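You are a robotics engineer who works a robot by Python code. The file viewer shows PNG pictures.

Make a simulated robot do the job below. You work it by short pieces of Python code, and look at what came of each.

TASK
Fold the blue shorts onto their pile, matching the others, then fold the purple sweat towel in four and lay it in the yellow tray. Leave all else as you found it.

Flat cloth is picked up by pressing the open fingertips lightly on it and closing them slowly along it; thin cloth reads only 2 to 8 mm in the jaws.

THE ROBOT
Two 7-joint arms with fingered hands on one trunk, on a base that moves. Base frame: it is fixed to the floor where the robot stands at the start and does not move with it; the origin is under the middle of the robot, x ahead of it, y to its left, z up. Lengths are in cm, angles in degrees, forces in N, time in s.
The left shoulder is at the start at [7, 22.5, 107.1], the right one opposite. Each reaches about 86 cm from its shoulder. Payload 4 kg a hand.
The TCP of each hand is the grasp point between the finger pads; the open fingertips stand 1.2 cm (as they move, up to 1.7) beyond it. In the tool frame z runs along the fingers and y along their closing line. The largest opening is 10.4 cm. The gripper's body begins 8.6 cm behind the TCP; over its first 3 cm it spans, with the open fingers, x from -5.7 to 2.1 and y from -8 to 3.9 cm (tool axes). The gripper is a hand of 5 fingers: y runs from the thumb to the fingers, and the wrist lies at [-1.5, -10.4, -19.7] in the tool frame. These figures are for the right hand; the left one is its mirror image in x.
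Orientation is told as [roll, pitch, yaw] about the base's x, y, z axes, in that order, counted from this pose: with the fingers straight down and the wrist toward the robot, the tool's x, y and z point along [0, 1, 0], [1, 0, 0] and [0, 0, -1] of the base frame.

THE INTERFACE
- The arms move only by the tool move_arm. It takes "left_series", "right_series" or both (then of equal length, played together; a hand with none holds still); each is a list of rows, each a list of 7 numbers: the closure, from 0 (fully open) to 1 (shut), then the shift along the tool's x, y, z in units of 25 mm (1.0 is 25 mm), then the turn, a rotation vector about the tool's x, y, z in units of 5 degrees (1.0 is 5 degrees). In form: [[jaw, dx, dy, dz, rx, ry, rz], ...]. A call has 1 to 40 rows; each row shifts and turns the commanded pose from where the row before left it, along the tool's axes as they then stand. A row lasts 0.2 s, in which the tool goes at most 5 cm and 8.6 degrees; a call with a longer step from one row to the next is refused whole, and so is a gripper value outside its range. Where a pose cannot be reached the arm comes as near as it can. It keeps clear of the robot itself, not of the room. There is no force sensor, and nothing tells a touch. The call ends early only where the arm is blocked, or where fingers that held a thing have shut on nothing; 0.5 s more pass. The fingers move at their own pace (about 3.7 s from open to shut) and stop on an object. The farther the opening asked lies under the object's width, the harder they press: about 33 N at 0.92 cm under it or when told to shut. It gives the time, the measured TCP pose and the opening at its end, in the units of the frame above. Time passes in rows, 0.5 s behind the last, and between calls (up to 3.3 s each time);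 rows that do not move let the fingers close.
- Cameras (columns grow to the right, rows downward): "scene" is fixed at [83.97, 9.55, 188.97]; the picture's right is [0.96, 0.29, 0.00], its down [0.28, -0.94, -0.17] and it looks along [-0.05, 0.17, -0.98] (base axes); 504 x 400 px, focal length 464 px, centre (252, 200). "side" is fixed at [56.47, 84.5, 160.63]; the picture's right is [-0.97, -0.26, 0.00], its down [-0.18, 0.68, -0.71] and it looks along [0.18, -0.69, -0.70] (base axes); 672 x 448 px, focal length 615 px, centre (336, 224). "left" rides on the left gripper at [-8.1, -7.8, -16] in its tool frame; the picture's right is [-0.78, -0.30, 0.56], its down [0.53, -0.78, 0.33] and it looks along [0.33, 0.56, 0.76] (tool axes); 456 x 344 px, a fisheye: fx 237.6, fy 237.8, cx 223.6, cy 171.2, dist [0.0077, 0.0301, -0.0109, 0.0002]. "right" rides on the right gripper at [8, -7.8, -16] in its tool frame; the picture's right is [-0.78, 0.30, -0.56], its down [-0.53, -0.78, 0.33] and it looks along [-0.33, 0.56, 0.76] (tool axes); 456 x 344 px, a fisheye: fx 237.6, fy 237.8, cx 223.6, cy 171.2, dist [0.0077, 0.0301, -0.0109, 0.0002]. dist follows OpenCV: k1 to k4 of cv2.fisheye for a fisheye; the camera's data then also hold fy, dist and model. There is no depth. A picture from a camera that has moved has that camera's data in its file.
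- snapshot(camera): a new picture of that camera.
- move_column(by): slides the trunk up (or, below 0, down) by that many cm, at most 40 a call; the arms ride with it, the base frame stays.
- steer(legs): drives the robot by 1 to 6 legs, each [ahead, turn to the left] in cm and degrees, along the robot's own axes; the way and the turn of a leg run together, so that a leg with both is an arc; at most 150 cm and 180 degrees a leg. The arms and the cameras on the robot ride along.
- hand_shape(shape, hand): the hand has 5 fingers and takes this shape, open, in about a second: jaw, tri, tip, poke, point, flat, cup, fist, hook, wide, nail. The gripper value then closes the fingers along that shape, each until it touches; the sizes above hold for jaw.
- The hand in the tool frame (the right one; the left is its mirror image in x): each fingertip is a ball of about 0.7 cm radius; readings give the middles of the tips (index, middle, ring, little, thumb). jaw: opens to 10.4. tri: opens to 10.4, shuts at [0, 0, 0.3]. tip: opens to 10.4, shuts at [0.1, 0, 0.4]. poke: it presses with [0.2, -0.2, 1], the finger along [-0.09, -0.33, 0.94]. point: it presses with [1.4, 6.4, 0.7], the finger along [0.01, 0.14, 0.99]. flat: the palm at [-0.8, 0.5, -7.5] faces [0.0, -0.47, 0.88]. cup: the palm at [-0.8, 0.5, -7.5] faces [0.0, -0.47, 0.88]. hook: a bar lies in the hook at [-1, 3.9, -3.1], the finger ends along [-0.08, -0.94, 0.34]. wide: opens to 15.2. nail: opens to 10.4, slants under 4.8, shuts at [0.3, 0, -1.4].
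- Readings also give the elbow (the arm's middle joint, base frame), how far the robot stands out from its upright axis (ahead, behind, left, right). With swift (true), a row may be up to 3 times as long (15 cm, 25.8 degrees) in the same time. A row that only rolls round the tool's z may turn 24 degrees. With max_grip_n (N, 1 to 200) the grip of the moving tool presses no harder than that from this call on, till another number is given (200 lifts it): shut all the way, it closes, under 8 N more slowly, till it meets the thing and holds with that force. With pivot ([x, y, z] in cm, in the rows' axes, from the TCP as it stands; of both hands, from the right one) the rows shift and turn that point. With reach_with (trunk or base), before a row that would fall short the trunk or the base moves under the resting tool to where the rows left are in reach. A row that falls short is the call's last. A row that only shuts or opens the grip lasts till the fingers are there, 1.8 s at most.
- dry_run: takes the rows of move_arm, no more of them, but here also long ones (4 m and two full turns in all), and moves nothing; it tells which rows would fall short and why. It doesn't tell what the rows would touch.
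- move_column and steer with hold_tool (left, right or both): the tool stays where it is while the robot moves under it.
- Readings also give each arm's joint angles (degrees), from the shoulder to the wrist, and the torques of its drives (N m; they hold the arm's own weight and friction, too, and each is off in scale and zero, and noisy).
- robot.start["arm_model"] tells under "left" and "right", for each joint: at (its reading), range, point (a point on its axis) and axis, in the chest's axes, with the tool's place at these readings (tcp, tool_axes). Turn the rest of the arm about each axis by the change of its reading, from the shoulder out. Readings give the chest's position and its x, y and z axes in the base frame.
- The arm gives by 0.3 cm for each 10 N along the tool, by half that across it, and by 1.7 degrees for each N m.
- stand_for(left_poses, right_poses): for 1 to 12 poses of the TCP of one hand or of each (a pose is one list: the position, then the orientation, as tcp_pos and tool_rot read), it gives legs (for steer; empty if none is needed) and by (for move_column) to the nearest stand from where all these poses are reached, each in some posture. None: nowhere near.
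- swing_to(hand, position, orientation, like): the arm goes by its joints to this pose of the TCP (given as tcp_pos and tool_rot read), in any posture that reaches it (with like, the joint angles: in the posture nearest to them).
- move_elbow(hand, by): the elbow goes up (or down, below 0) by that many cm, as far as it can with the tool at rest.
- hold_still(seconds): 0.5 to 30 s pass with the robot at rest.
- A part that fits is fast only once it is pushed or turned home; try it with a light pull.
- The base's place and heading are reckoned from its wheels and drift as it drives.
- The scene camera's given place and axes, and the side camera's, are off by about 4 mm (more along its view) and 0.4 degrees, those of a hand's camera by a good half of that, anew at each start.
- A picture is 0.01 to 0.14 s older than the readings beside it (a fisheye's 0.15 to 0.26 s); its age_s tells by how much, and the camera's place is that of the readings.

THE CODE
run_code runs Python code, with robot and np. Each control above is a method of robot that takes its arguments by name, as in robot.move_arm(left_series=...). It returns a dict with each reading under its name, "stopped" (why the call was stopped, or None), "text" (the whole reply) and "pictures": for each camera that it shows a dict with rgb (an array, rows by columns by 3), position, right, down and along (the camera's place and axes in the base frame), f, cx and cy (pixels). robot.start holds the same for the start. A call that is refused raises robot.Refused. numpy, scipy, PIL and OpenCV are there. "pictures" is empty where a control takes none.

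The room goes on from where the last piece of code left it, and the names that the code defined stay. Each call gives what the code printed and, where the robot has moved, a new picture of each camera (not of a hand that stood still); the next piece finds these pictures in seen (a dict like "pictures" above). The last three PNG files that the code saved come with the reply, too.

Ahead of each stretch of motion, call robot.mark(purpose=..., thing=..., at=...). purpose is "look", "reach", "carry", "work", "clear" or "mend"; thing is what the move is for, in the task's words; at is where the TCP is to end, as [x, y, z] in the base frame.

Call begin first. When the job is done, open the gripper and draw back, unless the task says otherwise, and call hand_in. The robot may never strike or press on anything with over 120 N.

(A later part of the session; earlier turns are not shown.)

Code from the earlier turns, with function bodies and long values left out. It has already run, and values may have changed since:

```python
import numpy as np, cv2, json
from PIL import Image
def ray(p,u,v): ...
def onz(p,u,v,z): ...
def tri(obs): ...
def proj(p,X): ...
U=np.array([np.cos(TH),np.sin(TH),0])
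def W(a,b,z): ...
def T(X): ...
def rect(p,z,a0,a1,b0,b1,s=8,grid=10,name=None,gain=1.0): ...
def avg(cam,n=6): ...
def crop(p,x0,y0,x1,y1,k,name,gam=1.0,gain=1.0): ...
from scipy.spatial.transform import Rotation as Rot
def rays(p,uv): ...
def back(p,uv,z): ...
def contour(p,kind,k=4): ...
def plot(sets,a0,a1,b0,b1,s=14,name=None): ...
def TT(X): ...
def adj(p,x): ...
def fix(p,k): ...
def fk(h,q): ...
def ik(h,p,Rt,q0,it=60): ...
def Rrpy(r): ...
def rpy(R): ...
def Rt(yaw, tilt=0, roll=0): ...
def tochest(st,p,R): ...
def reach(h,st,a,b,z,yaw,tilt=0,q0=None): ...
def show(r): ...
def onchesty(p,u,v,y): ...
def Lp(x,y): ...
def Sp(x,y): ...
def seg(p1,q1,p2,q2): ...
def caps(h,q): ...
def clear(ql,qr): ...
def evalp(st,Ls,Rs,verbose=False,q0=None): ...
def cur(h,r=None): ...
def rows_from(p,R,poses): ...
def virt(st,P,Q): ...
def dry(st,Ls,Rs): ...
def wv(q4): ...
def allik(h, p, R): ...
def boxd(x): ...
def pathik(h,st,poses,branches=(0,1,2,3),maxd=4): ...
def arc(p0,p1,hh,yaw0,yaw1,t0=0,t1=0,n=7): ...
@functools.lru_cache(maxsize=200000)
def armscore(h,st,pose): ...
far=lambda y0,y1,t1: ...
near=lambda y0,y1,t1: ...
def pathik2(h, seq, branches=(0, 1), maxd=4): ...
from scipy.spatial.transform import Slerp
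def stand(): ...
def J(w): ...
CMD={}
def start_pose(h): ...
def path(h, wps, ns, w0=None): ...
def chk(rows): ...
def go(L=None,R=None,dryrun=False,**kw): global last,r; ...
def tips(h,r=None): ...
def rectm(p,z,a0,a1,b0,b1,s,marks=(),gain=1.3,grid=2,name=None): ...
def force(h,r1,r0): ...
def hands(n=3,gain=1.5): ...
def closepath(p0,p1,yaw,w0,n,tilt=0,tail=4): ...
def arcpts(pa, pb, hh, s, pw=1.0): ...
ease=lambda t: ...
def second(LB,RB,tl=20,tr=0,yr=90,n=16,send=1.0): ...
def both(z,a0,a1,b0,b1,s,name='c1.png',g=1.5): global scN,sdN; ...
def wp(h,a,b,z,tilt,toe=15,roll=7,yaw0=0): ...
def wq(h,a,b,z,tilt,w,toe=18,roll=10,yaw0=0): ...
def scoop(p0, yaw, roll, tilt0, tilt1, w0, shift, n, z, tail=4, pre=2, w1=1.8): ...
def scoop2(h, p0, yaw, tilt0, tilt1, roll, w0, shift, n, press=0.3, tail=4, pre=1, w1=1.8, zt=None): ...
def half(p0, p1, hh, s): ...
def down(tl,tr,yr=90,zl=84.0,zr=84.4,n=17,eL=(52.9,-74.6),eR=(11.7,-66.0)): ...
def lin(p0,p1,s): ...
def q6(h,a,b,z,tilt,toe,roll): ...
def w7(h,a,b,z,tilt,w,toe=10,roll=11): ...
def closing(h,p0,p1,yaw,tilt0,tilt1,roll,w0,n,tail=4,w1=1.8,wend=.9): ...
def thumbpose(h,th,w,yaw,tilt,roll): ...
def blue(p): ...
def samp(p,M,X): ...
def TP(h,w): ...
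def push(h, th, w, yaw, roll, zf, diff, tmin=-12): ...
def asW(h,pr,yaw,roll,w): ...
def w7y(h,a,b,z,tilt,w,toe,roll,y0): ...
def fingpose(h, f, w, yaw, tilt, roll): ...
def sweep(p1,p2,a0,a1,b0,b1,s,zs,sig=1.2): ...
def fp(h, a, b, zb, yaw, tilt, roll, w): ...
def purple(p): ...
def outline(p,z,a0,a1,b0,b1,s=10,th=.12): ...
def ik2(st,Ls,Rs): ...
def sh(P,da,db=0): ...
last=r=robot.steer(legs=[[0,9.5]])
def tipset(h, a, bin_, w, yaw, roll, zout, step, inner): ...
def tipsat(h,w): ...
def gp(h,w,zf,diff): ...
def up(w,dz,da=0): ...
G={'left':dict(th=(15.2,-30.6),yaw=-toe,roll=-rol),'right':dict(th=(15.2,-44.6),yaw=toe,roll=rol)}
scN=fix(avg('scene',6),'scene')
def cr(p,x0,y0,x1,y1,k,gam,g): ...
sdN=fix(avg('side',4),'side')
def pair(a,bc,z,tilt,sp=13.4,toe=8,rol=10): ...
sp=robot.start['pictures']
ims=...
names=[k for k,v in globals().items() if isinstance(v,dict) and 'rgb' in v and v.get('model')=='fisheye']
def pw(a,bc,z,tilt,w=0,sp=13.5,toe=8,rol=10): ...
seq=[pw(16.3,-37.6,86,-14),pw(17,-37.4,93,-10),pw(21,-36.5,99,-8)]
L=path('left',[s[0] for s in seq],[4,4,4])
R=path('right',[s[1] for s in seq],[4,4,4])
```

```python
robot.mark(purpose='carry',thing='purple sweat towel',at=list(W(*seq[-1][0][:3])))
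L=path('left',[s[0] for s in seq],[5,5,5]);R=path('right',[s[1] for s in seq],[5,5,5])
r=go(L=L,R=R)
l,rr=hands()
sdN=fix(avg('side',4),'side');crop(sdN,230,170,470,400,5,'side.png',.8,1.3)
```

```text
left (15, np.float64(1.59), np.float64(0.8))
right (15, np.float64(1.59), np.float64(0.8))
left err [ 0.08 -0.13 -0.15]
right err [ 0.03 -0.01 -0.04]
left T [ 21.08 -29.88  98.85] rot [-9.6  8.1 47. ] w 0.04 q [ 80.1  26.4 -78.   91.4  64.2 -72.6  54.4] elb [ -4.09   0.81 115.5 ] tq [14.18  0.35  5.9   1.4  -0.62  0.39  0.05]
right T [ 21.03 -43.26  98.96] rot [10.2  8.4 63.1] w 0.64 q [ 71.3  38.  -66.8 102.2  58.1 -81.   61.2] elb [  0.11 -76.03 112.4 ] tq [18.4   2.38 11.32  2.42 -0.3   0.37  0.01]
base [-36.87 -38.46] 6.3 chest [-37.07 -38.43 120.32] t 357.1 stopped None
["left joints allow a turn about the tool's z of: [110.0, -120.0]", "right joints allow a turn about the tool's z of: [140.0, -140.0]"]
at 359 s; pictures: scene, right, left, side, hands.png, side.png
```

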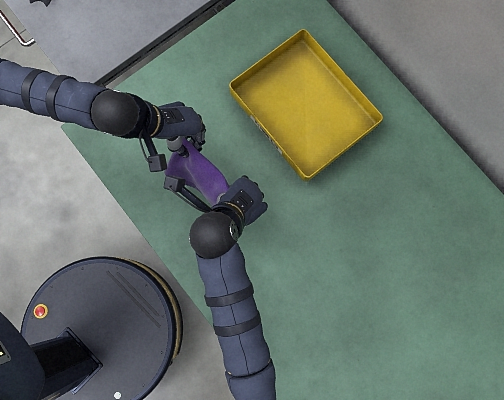

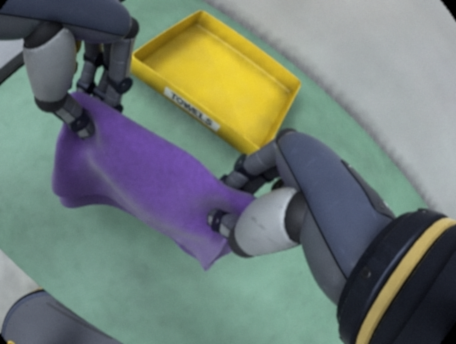

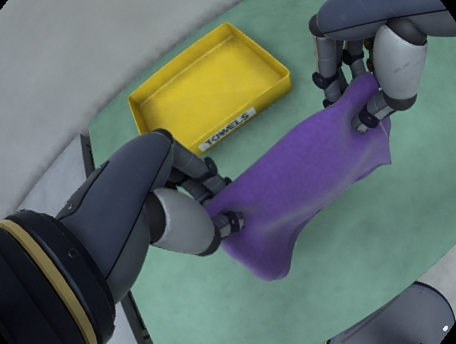

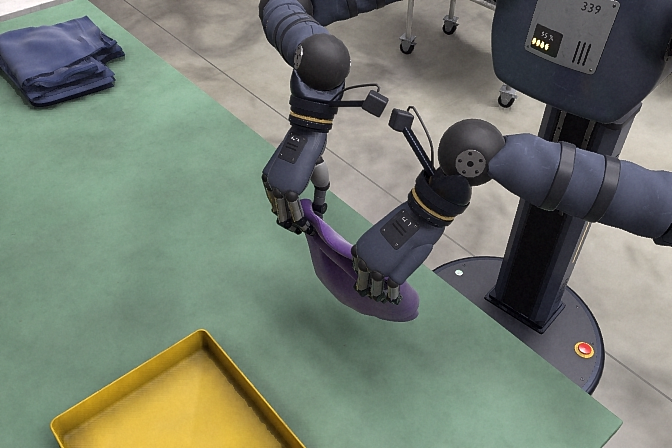

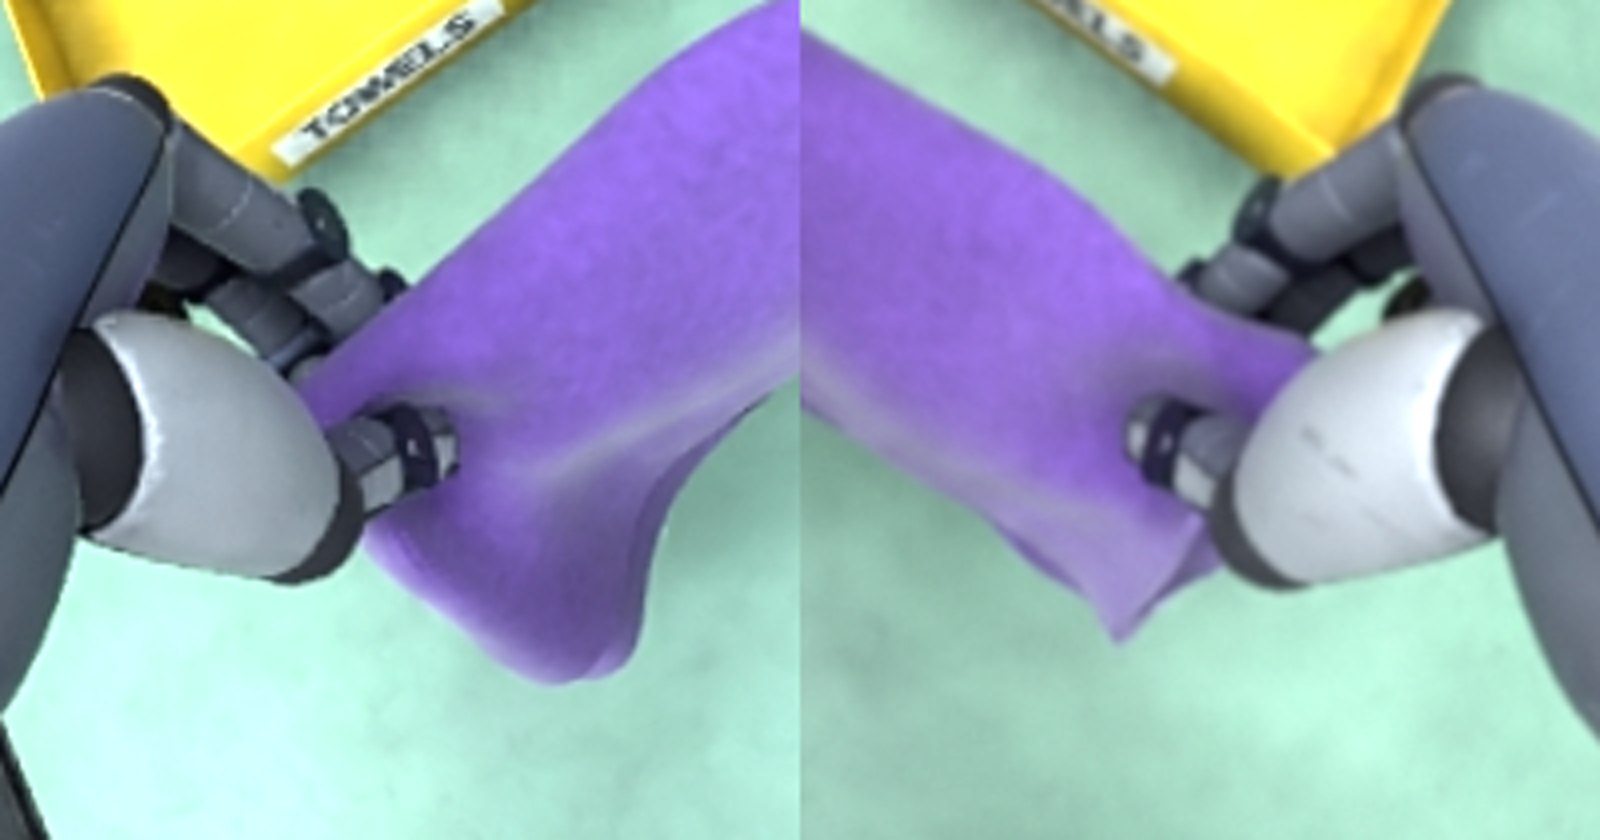

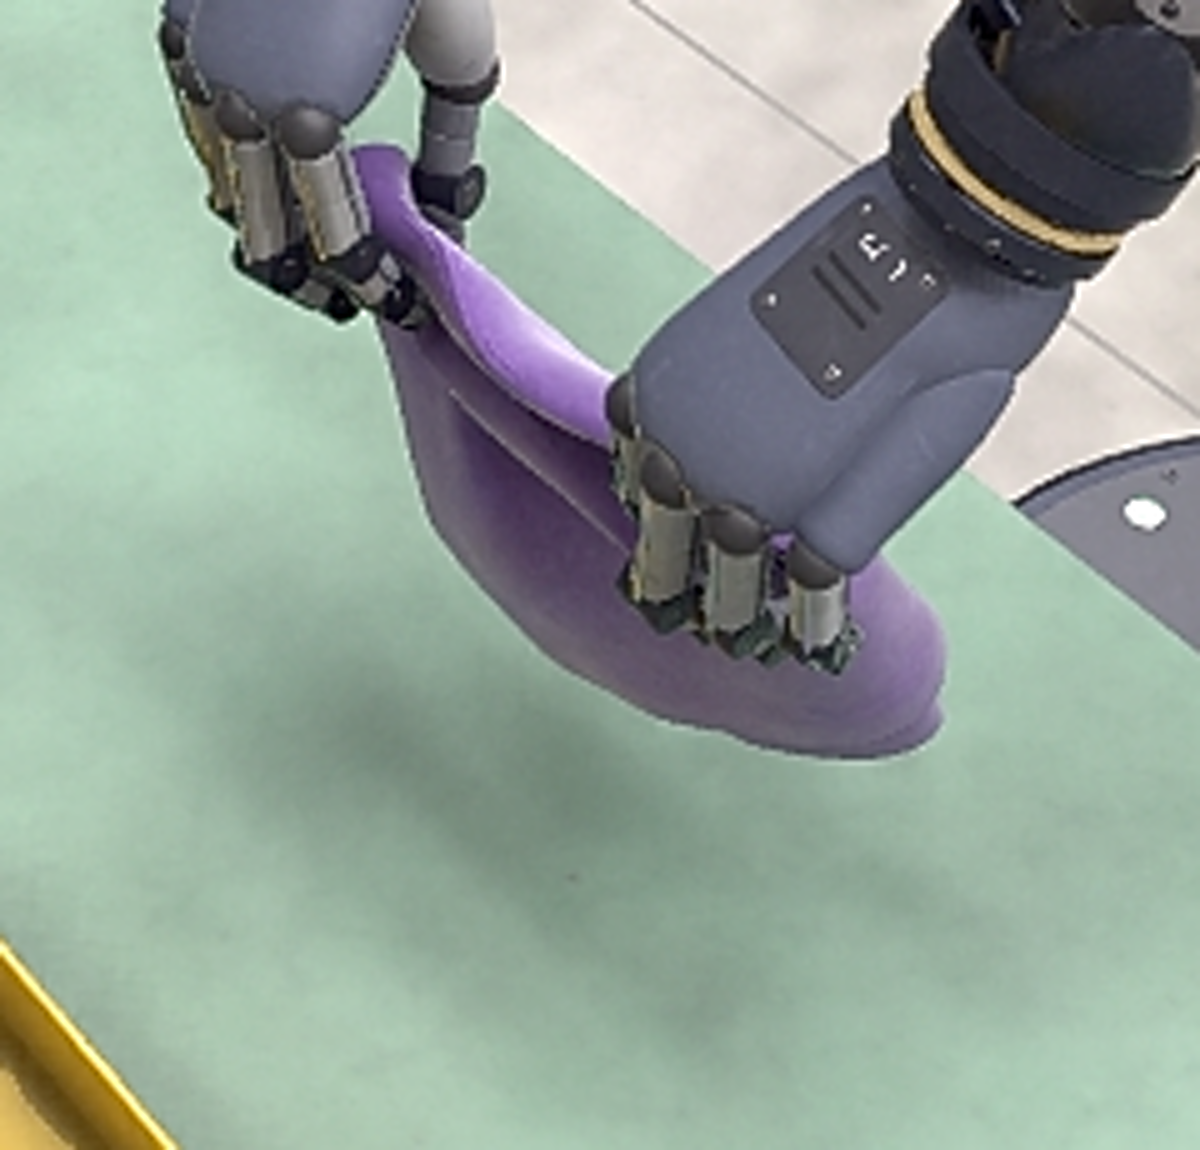

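```python
X,e=tri([(sdN,418.4,314),(l,287.5,276)]);print(T(X),e)
X,e=tri([(rr,206,270),(l,391.5,164)]);print(T(X),e)
for u,v in ((316,274),(340,301),(370,314),(400,321)):
    o,d=ray(sdN,u,v)
    print([T(o+d*((aa-T(o)[0])/(d@U))).round(1).tolist() for aa in (18,21,23)])
```

```text
[ 13.62 -29.04  86.49] [0.48, 0.48]
[ 17.38 -48.18  87.51] [0.06, 0.06]
[[18.0, -47.3, 82.8], [21.0, -43.4, 88.5], [23.0, -40.8, 92.3]]
[[18.0, -41.2, 81.6], [21.0, -37.7, 87.4], [23.0, -35.4, 91.2]]
[[18.0, -34.2, 85.1], [21.0, -31.2, 90.7], [23.0, -29.2, 94.3]]
[[18.0, -28.1, 89.5], [21.0, -25.6, 94.8], [23.0, -23.9, 98.2]]
at 359 s; pictures: none, as the robot has not moved
```

```python
robot.mark(purpose='carry',thing='purple sweat towel',at=list(W(45.5,-28.8,99)))
last=r=robot.steer(legs=[[24.5,-1.5]]);CMD.clear();show(r)
print([x for x in r['text'].split('\n') if not x.startswith(('left_','right_','t:','trunk','robot x','stands','chest'))])
l,rr=hands()
sdN=fix(avg('side',4),'side');scN=fix(avg('scene',4),'scene')
i1=rect(l,84.7,30,70,-55,-12,16,grid=5,gain=1.4);i2=rect(rr,84.7,30,70,-55,-12,16,grid=5,gain=1.2)
Image.fromarray(np.hstack([i1,i2])).save('c2.png')
crop(sdN,30,190,370,448,4,'side.png',.8,1.2)
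```

```text
left T [ 45.32 -29.49  98.8 ] rot [-9.6  8.1 45.2] w 0.04 q [ 80.1  26.5 -77.9  91.5  64.2 -72.6  54.4] elb [ 20.96   1.9  115.5 ] tq [14.43  0.71  6.1   1.03 -0.44  0.26 -0.08]
right T [ 44.84 -42.96  98.89] rot [10.3  8.4 61.4] w 0.66 q [ 71.3  38.1 -66.8 102.4  58.  -81.   61.2] elb [ 22.79 -75.01 112.4 ] tq [17.87  2.7  11.09  2.14 -0.23  0.32 -0.05]
base [-13.42 -36.27] 4.5 chest [-13.05 -36.28 120.32] t 361.7 stopped None
[]
at 364 s; pictures: scene, right, left, side, hands.png, c2.png, side.png
```

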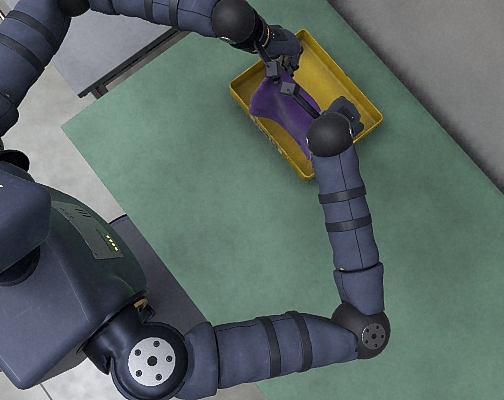

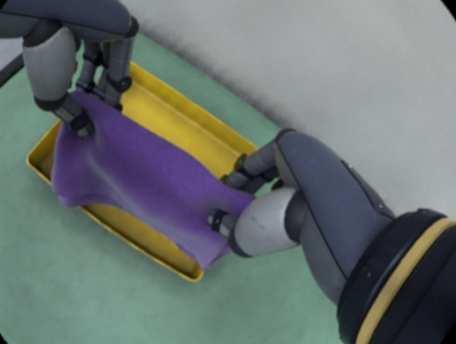

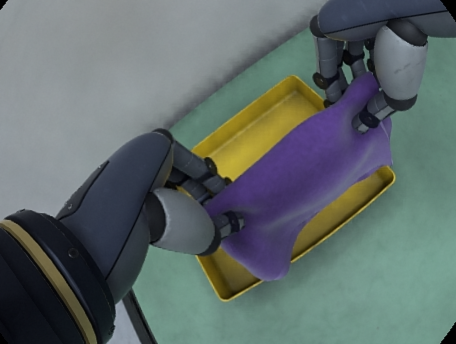

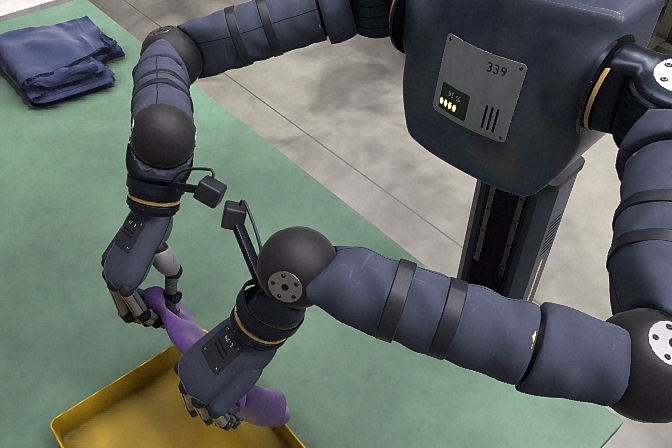

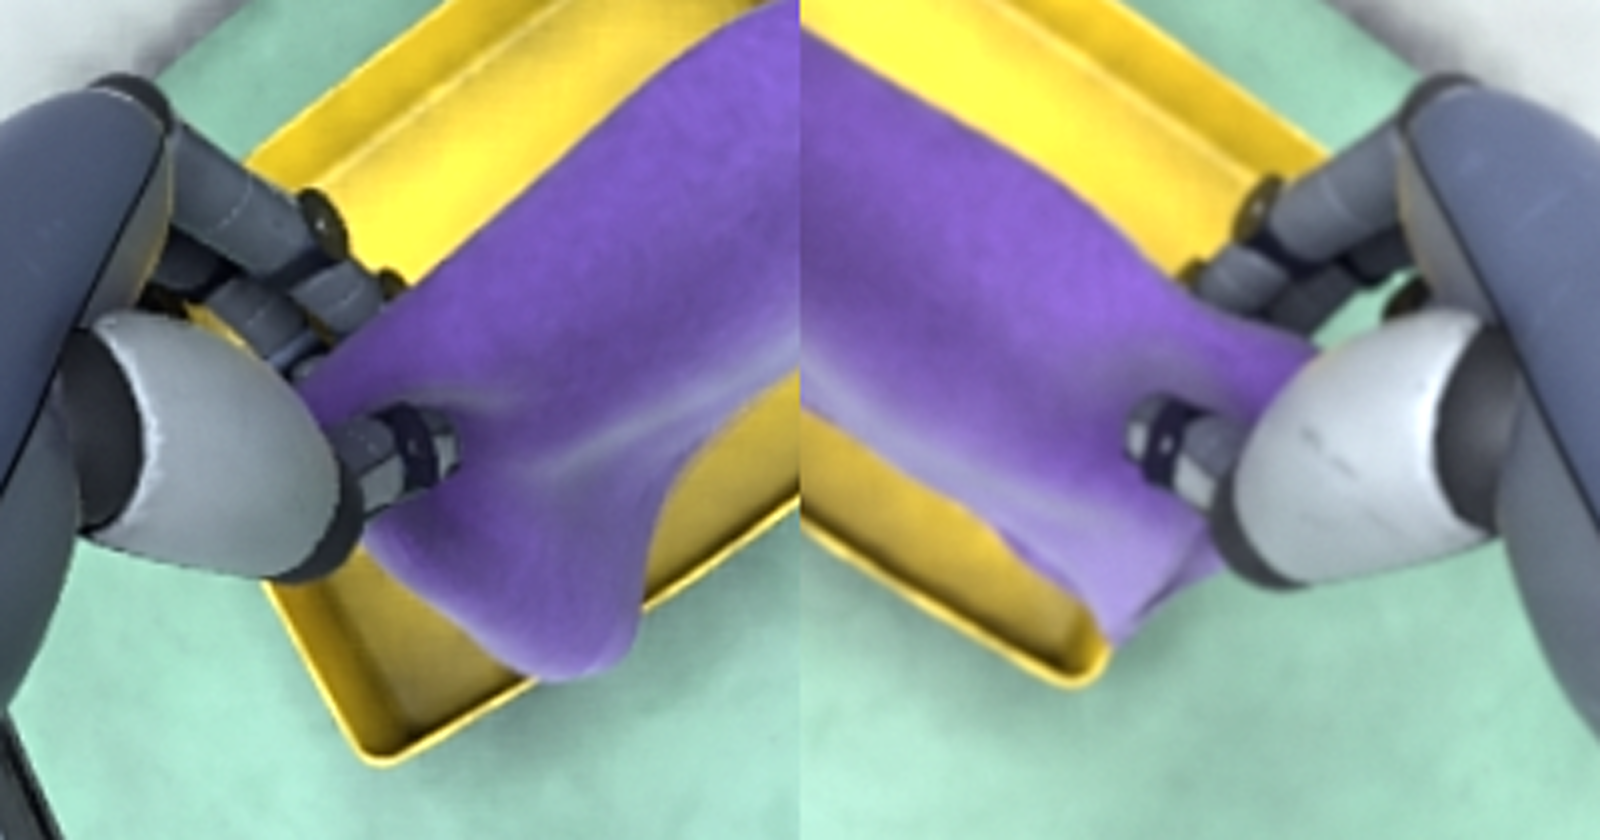

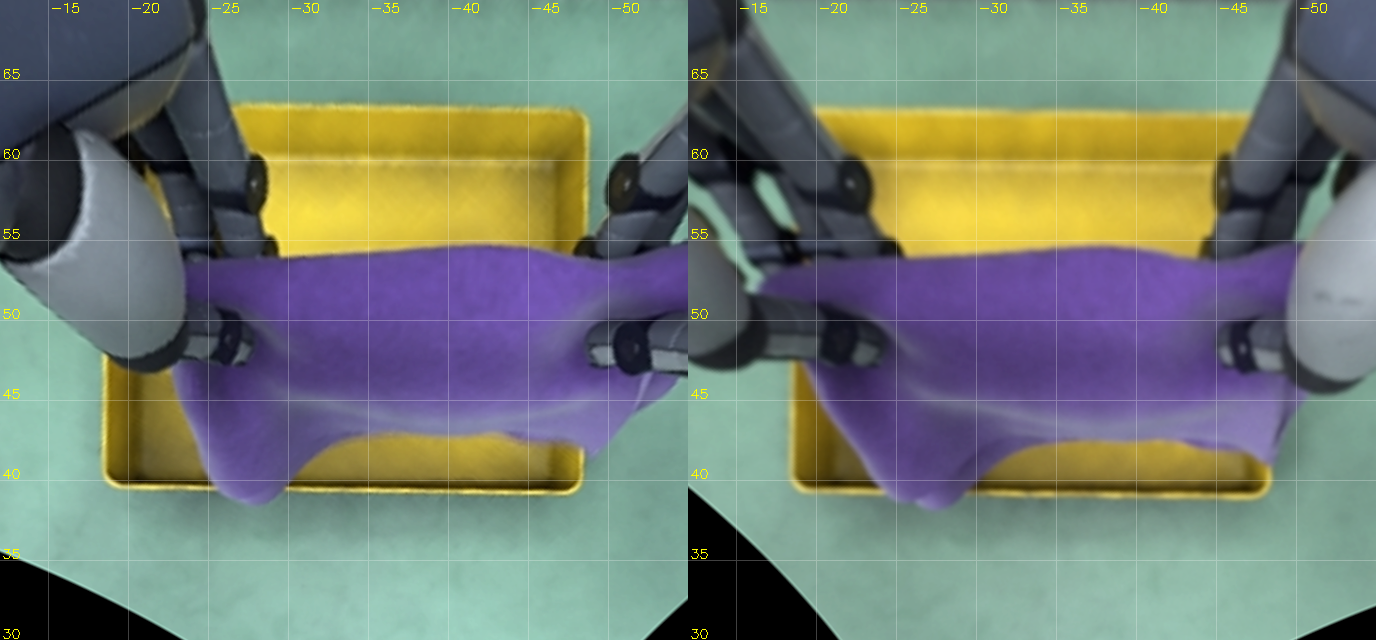

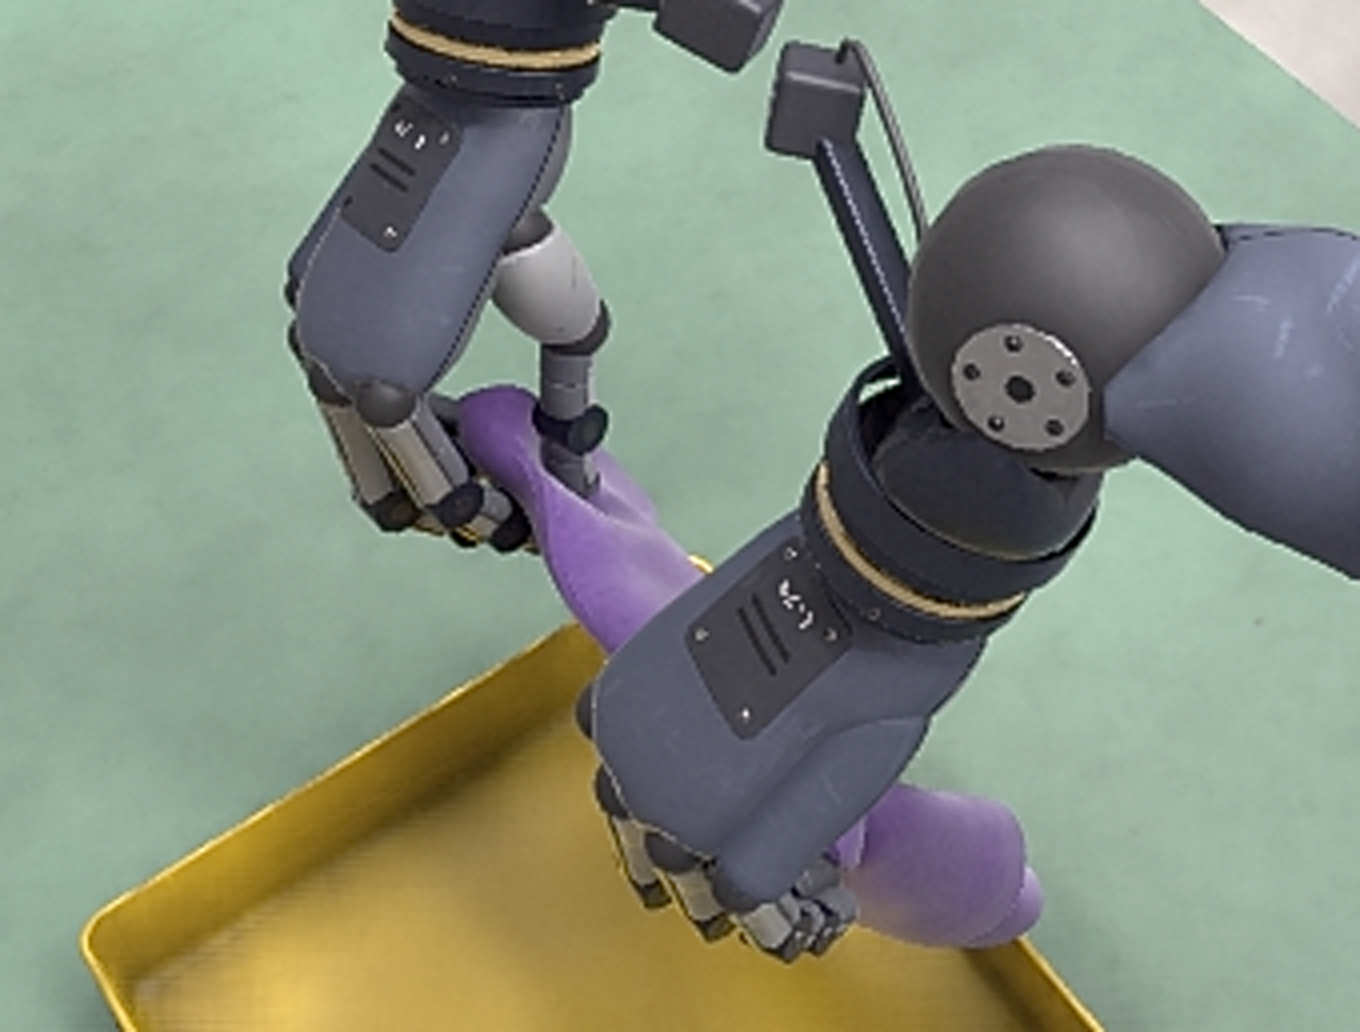

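```python
bc=-33.0
seq=[pw(45.6,bc-.3,98.3,-16),pw(46.6,bc,94,-20),pw(49.6,bc,90,-21),pw(52.8,bc,86.2,-22),pw(54.2,bc,82.9,-22)]
ns=[4,4,4,4,4]
L=path('left',[s[0] for s in seq],ns);R=path('right',[s[1] for s in seq],ns)
def ext(ps,wps,ns):
    out=list(ps);p0,R0_,j0=ps[-1]
    for w,n in zip(wps,ns):
        p1=W(*w[:3]);R1=Rt(w[3],w[4],w[6]);sl=Slerp([0,1],Rot.from_matrix([R0_,R1]))
        for k in range(1,n+1): s=k/n;out.append((p0+(p1-p0)*s,sl(s).as_matrix(),j0+(J(w[5])-j0)*s))
        p0,R0_,j0=p1,R1,J(w[5])
    return out
def rel(h):
    s=1 if h=='right' else -1;b=bc-s*6.75
    return [fingpose(h,(55.4,b,82.4),3.5,s*8,-16,s*10),fingpose(h,(59.2,b,82.8),6.5,s*8,-9,s*10),fingpose(h,(59.2,b,90),7,s*8,-3,s*10)]
for h in G: print(np.round(rel(h),1))
d=go(L=ext(L,rel('left'),[5,6,4]),R=ext(R,rel('right'),[5,6,4]),dryrun=True)
print(ik2(stand(),[s[0][:5]+s[0][6:] for s in seq]+[w[:5]+w[6:] for w in rel('left')],[s[1][:5]+s[1][6:] for s in seq]+[w[:5]+w[6:] for w in rel('right')]))
```

```text
[[ 53.1 -25.9  83.5  -8.  -16.    3.5 -10. ]
 [ 55.4 -25.6  83.8  -8.   -9.    6.5 -10. ]
 [ 55.  -25.6  90.6  -8.   -3.    7.  -10. ]]
[[ 53.1 -40.1  83.5   8.  -16.    3.5  10. ]
 [ 55.4 -40.4  83.8   8.   -9.    6.5  10. ]
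 [ 55.  -40.4  90.6   8.   -3.    7.   10. ]]
left (35, np.float64(1.7), np.float64(2.04))
right (35, np.float64(1.7), np.float64(1.96))
every row is in reach
(11.2, 30.0, (-1.4, 6.3))
at 364 s; pictures: scene, side
```

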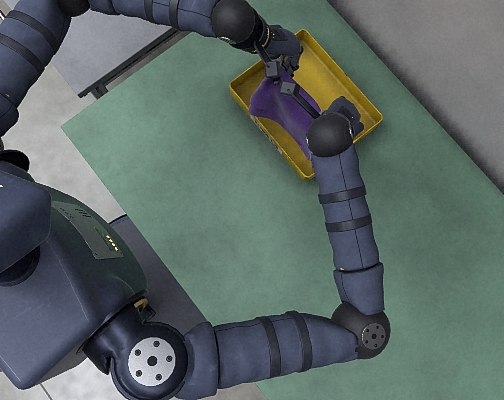

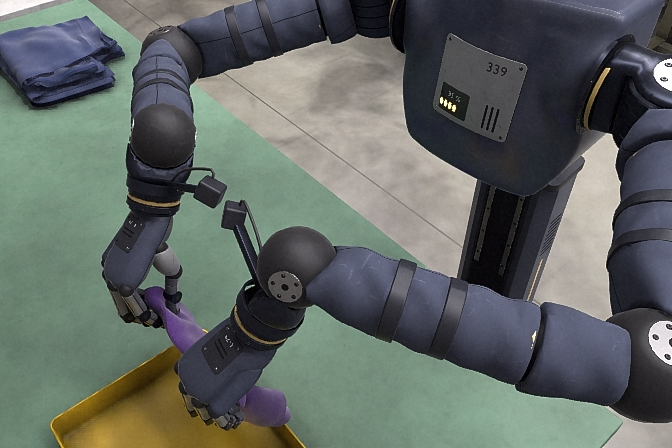

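```python
seq=[pw(45.6,bc-.3,98.3,-16,rol=12),pw(46.6,bc,94,-20,rol=12.5),pw(49.6,bc,90,-21,rol=12.5),pw(52.8,bc,86.2,-22,rol=12.5),pw(54.2,bc,83.2,-22,rol=12.5)]
print(ik2(stand(),[s[0][:5]+s[0][6:] for s in seq],[s[1][:5]+s[1][6:] for s in seq]),clear(last['left_joint angles'],last['right_joint angles']))
L=path('left',[s[0] for s in seq],ns);R=path('right',[s[1] for s in seq],ns)
d=go(L=L,R=R,dryrun=True)
if 'every row' in d['text']:
    robot.mark(purpose='carry',thing='purple sweat towel',at=list(W(*seq[-1][0][:3])))
    r=go(L=L,R=R)
    print(tips('left'));print(tips('right'))
    l,rr=hands()
    sdN=fix(avg('side',4),'side');scN=fix(avg('scene',4),'scene')
    i1=rect(l,81.5,34,68,-52,-15,18,grid=5,gain=1.4);i2=rect(rr,81.5,34,68,-52,-15,18,grid=5,gain=1.2)
    Image.fromarray(np.hstack([i1,i2])).save('c2.png')
    crop(sdN,30,250,330,448,4,'side.png',.8,1.2)
```

```text
(11.9, 31.3, (0.1, 3.9)) (np.float64(-0.2), np.float64(9.5))
left (20, np.float64(1.36), np.float64(2.15))
right (20, np.float64(1.35), np.float64(1.98))
every row is in reach
left (20, np.float64(1.36), np.float64(2.15))
right (20, np.float64(1.35), np.float64(1.98))
left err [-0.12 -0.03  0.15]
right err [-0.12 -0.01  0.16]
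left T [ 54.08 -26.28  83.35] rot [-12.4  21.8  47.2] w 0.04 q [ 71.3   4.5 -75.   32.5  75.  -63.7  19. ] elb [ 23.39 -10.17 110.2 ] tq [16.54  0.48  2.5   2.17 -0.17  0.26  0.02]
right T [ 54.08 -39.76  83.36] rot [12.6 21.7 63.3] w 0.62 q [ 66.2  14.  -67.7  48.1  64.5 -67.2  32.5] elb [ 25.84 -62.05 107.9 ] tq [22.31  1.57  6.73  3.69 -0.02  0.26  0.05]
base [-13.43 -36.26] 4.5 chest [-13.22 -36.26 120.33] t 368.4 stopped None
["left joints allow a turn about the tool's z of: [20.0, -30.0]", "right joints allow a turn about the tool's z of: [50.0, -40.0]"]
[[ 54.77 -27.16  82.6 ]
 [ 54.94 -25.33  82.44]
 [ 54.54 -23.6   82.59]
 [ 55.16 -21.95  83.39]
 [ 53.15 -26.48  83.47]]
[[ 55.11 -39.04  82.55]
 [ 55.05 -40.61  82.26]
 [ 54.78 -42.35  82.48]
 [ 55.51 -43.96  83.32]
 [ 53.63 -39.59  83.52]]
at 368 s; pictures: scene, right, left, side, hands.png, c2.png, side.png
```

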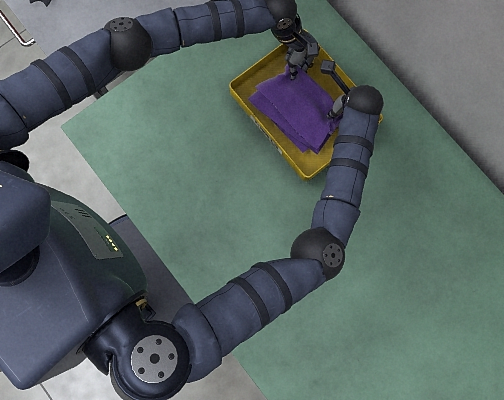

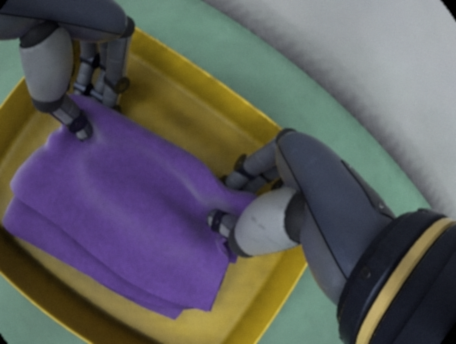

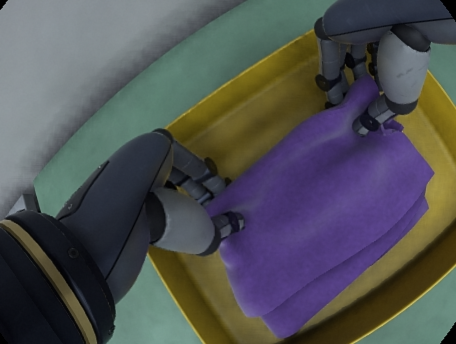

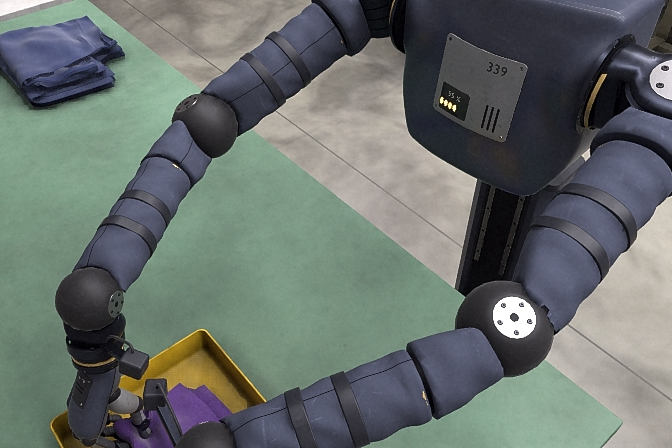

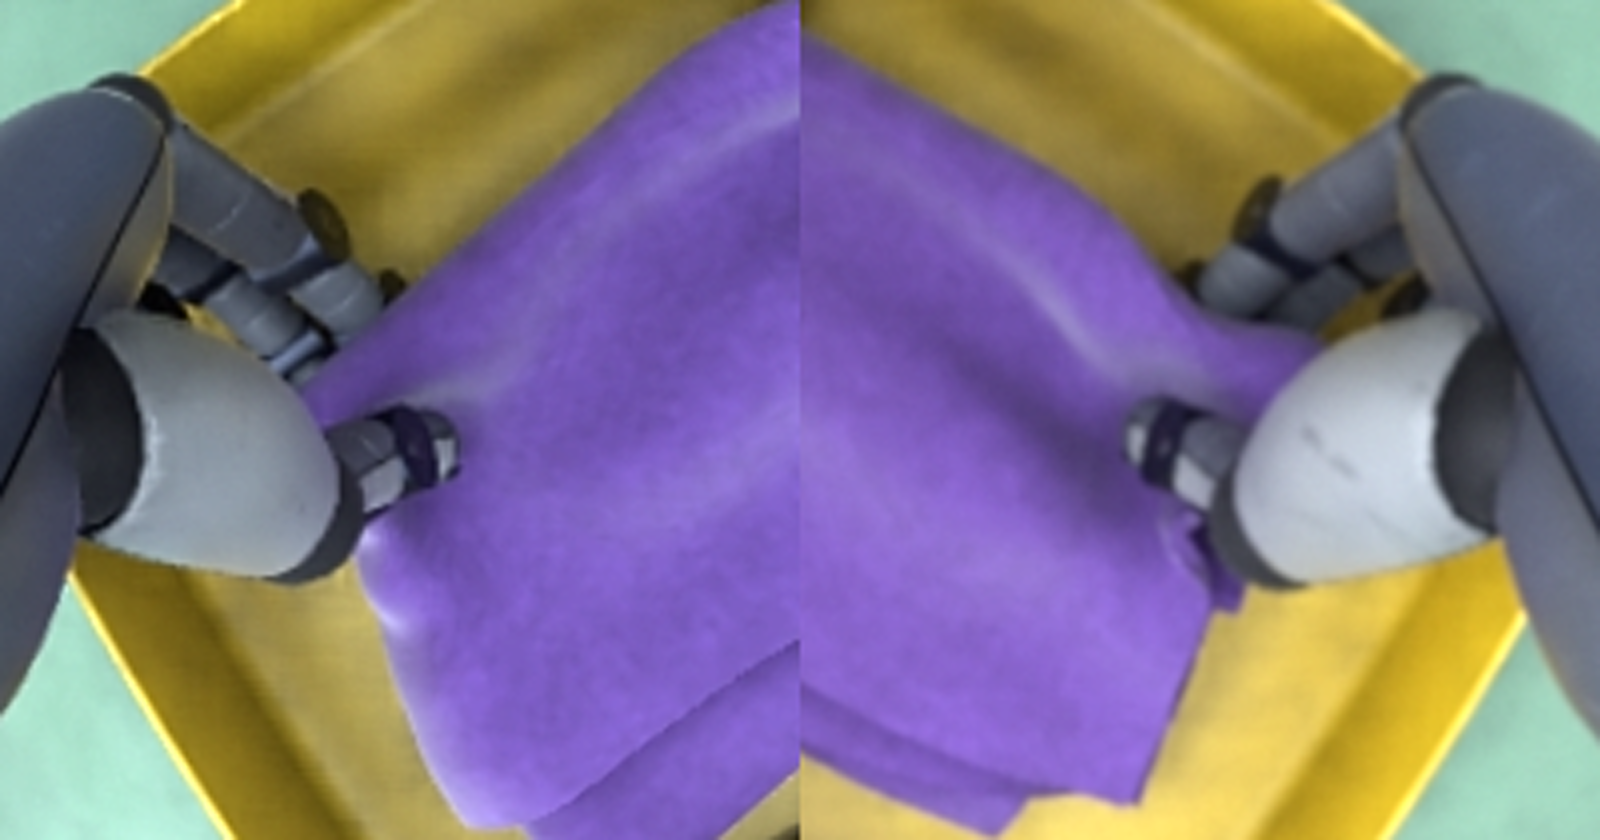

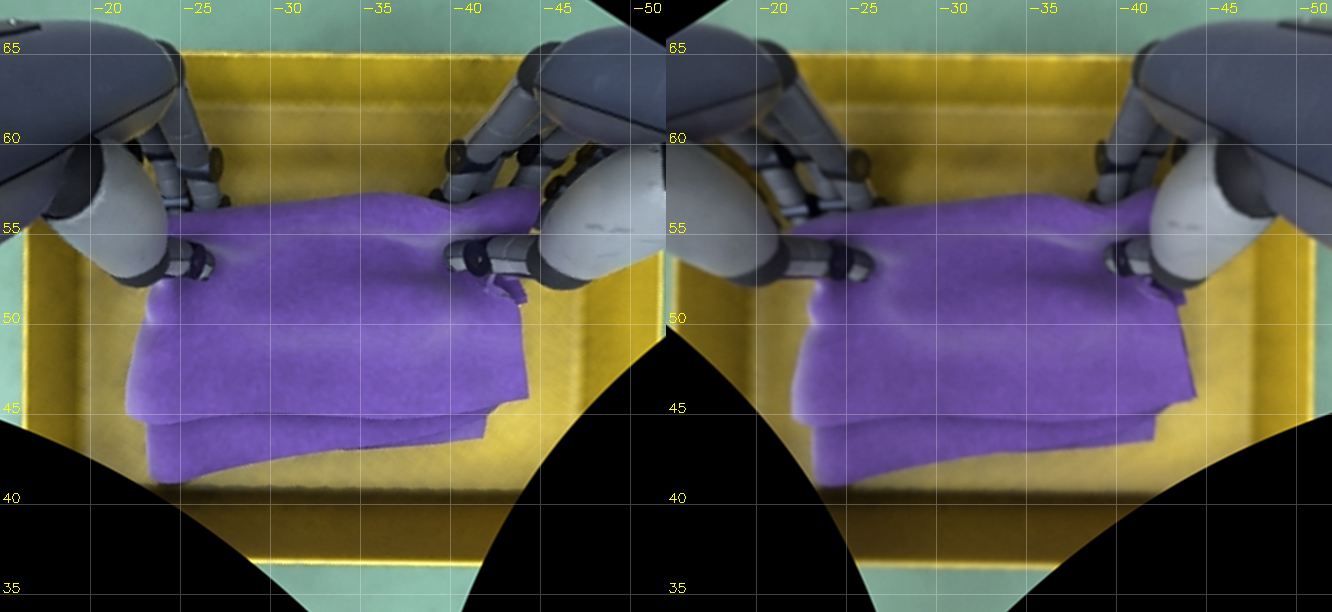

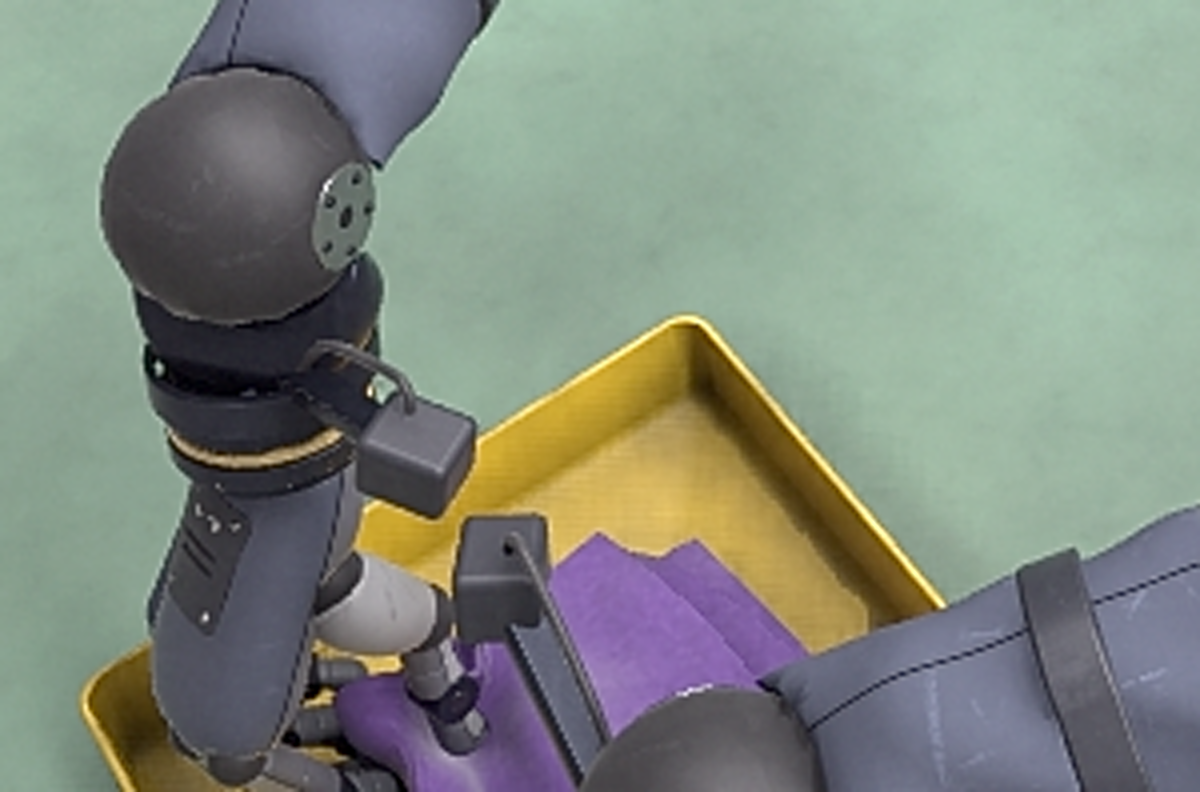

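```python
l=avg('left',8);rr=avg('right',8);sdN=fix(avg('side',8),'side');scN=fix(avg('scene',8),'scene')
Image.fromarray(np.hstack([cr(l,345,95,456,225,7,.8,1.7),cr(rr,155,200,266,330,7,.8,1.4)])).save('hands.png')
Image.fromarray(np.hstack([cr(sdN,120,370,240,448,8,.8,1.3),cr(scN,280,90,358,168,8,.8,1.6)])).save('side.png')
```

```text
at 368 s; pictures: hands.png, side.png
```

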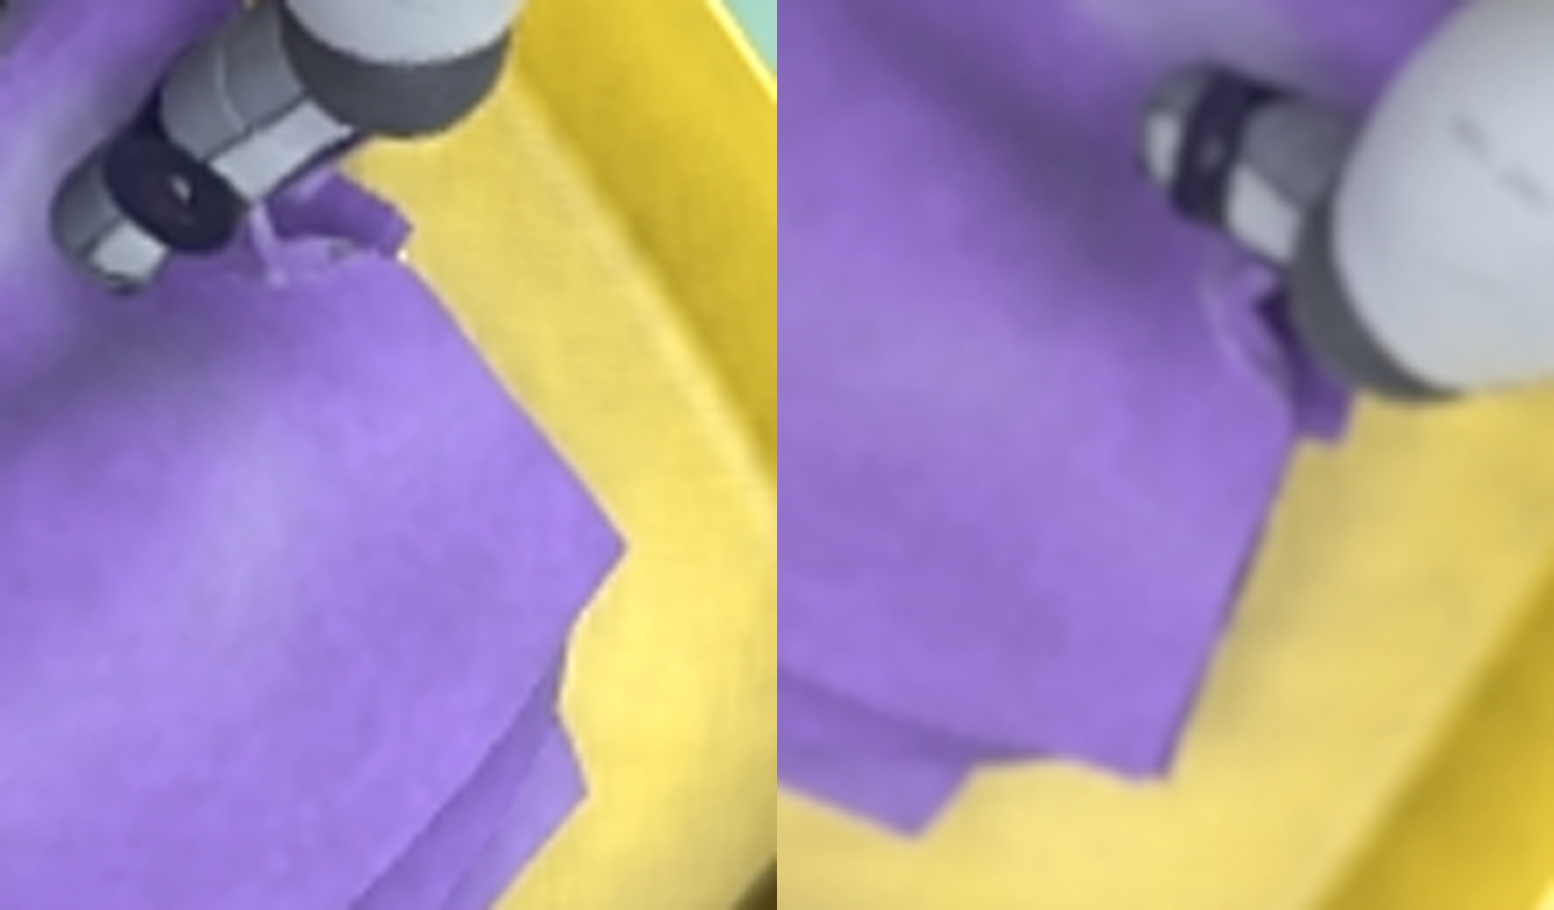

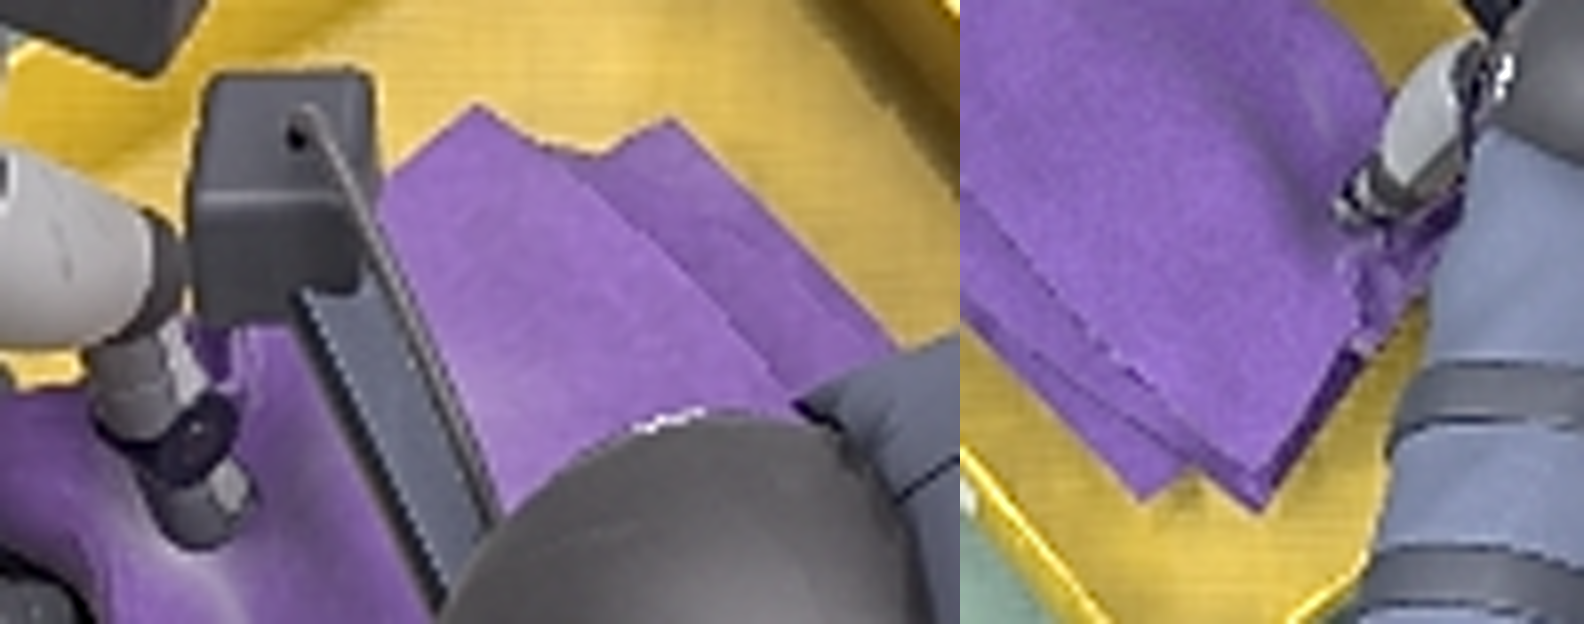

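```python
Lw=[w7('left',55.1,-26.25,83.2,-20,0,8,12.5)];Rw=[w7('right',56.0,-39.8,83.2,-22,0,8,12.5)]
L=path('left',Lw,[4]);R=path('right',Rw,[4])
d=go(L=L,R=R,dryrun=True)
if 'every row' in d['text']:
    robot.mark(purpose='carry',thing='purple sweat towel',at=list(W(*Rw[0][:3])))
    r=go(L=L,R=R)
    print(tips('left'));print(tips('right'))
    l=avg('left',5);rr=avg('right',5);sdN=fix(avg('side',4),'side');scN=fix(avg('scene',5),'scene')
    i1=rect(l,81.5,34,68,-52,-15,20,grid=5,gain=1.6);i2=rect(rr,81.5,34,68,-52,-15,20,grid=5,gain=1.35)
    Image.fromarray(np.hstack([i1,i2])).save('c2.png')
    Image.fromarray(np.hstack([cr(sdN,100,338,240,448,7,.8,1.3),cr(scN,240,55,360,165,7,.8,1.6)])).save('side.png')
```

```text
left (4, np.float64(0.23), np.float64(0.5))
right (4, np.float64(0.45), np.float64(0.0))
every row is in reach
left (4, np.float64(0.23), np.float64(0.5))
right (4, np.float64(0.45), np.float64(0.0))
left err [-0.06 -0.08  0.11]
right err [-0.07  0.03  0.15]
left T [ 55.04 -26.33  83.31] rot [-12.3  19.9  47.1] w 0.04 q [ 71.4   3.6 -74.5  30.3  74.7 -61.6  17.3] elb [ 23.43 -10.75 110.3 ] tq [16.32  0.13  2.54  1.98 -0.05  0.33  0.04]
right T [ 55.93 -39.77  83.35] rot [12.6 21.7 63.4] w 0.62 q [ 68.1   9.7 -66.6  38.   65.8 -65.9  26.7] elb [ 26.43 -59.57 108.8 ] tq [22.72  1.21  5.89  3.58 -0.04  0.3   0.07]
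base [-13.43 -36.26] 4.5 chest [-13.2  -36.27 120.32] t 369.8 stopped None
["left joints allow a turn about the tool's z of: [20.0, -30.0]", "right joints allow a turn about the tool's z of: [30.0, -30.0]"]
[[ 55.76 -27.22  82.59]
 [ 55.93 -25.38  82.42]
 [ 55.53 -23.65  82.55]
 [ 56.13 -22.    83.37]
 [ 54.11 -26.53  83.4 ]]
[[ 56.96 -39.05  82.54]
 [ 56.91 -40.62  82.25]
 [ 56.64 -42.37  82.47]
 [ 57.37 -43.97  83.31]
 [ 55.48 -39.61  83.51]]
at 370 s; pictures: scene, right, left, side, c2.png, side.png
```

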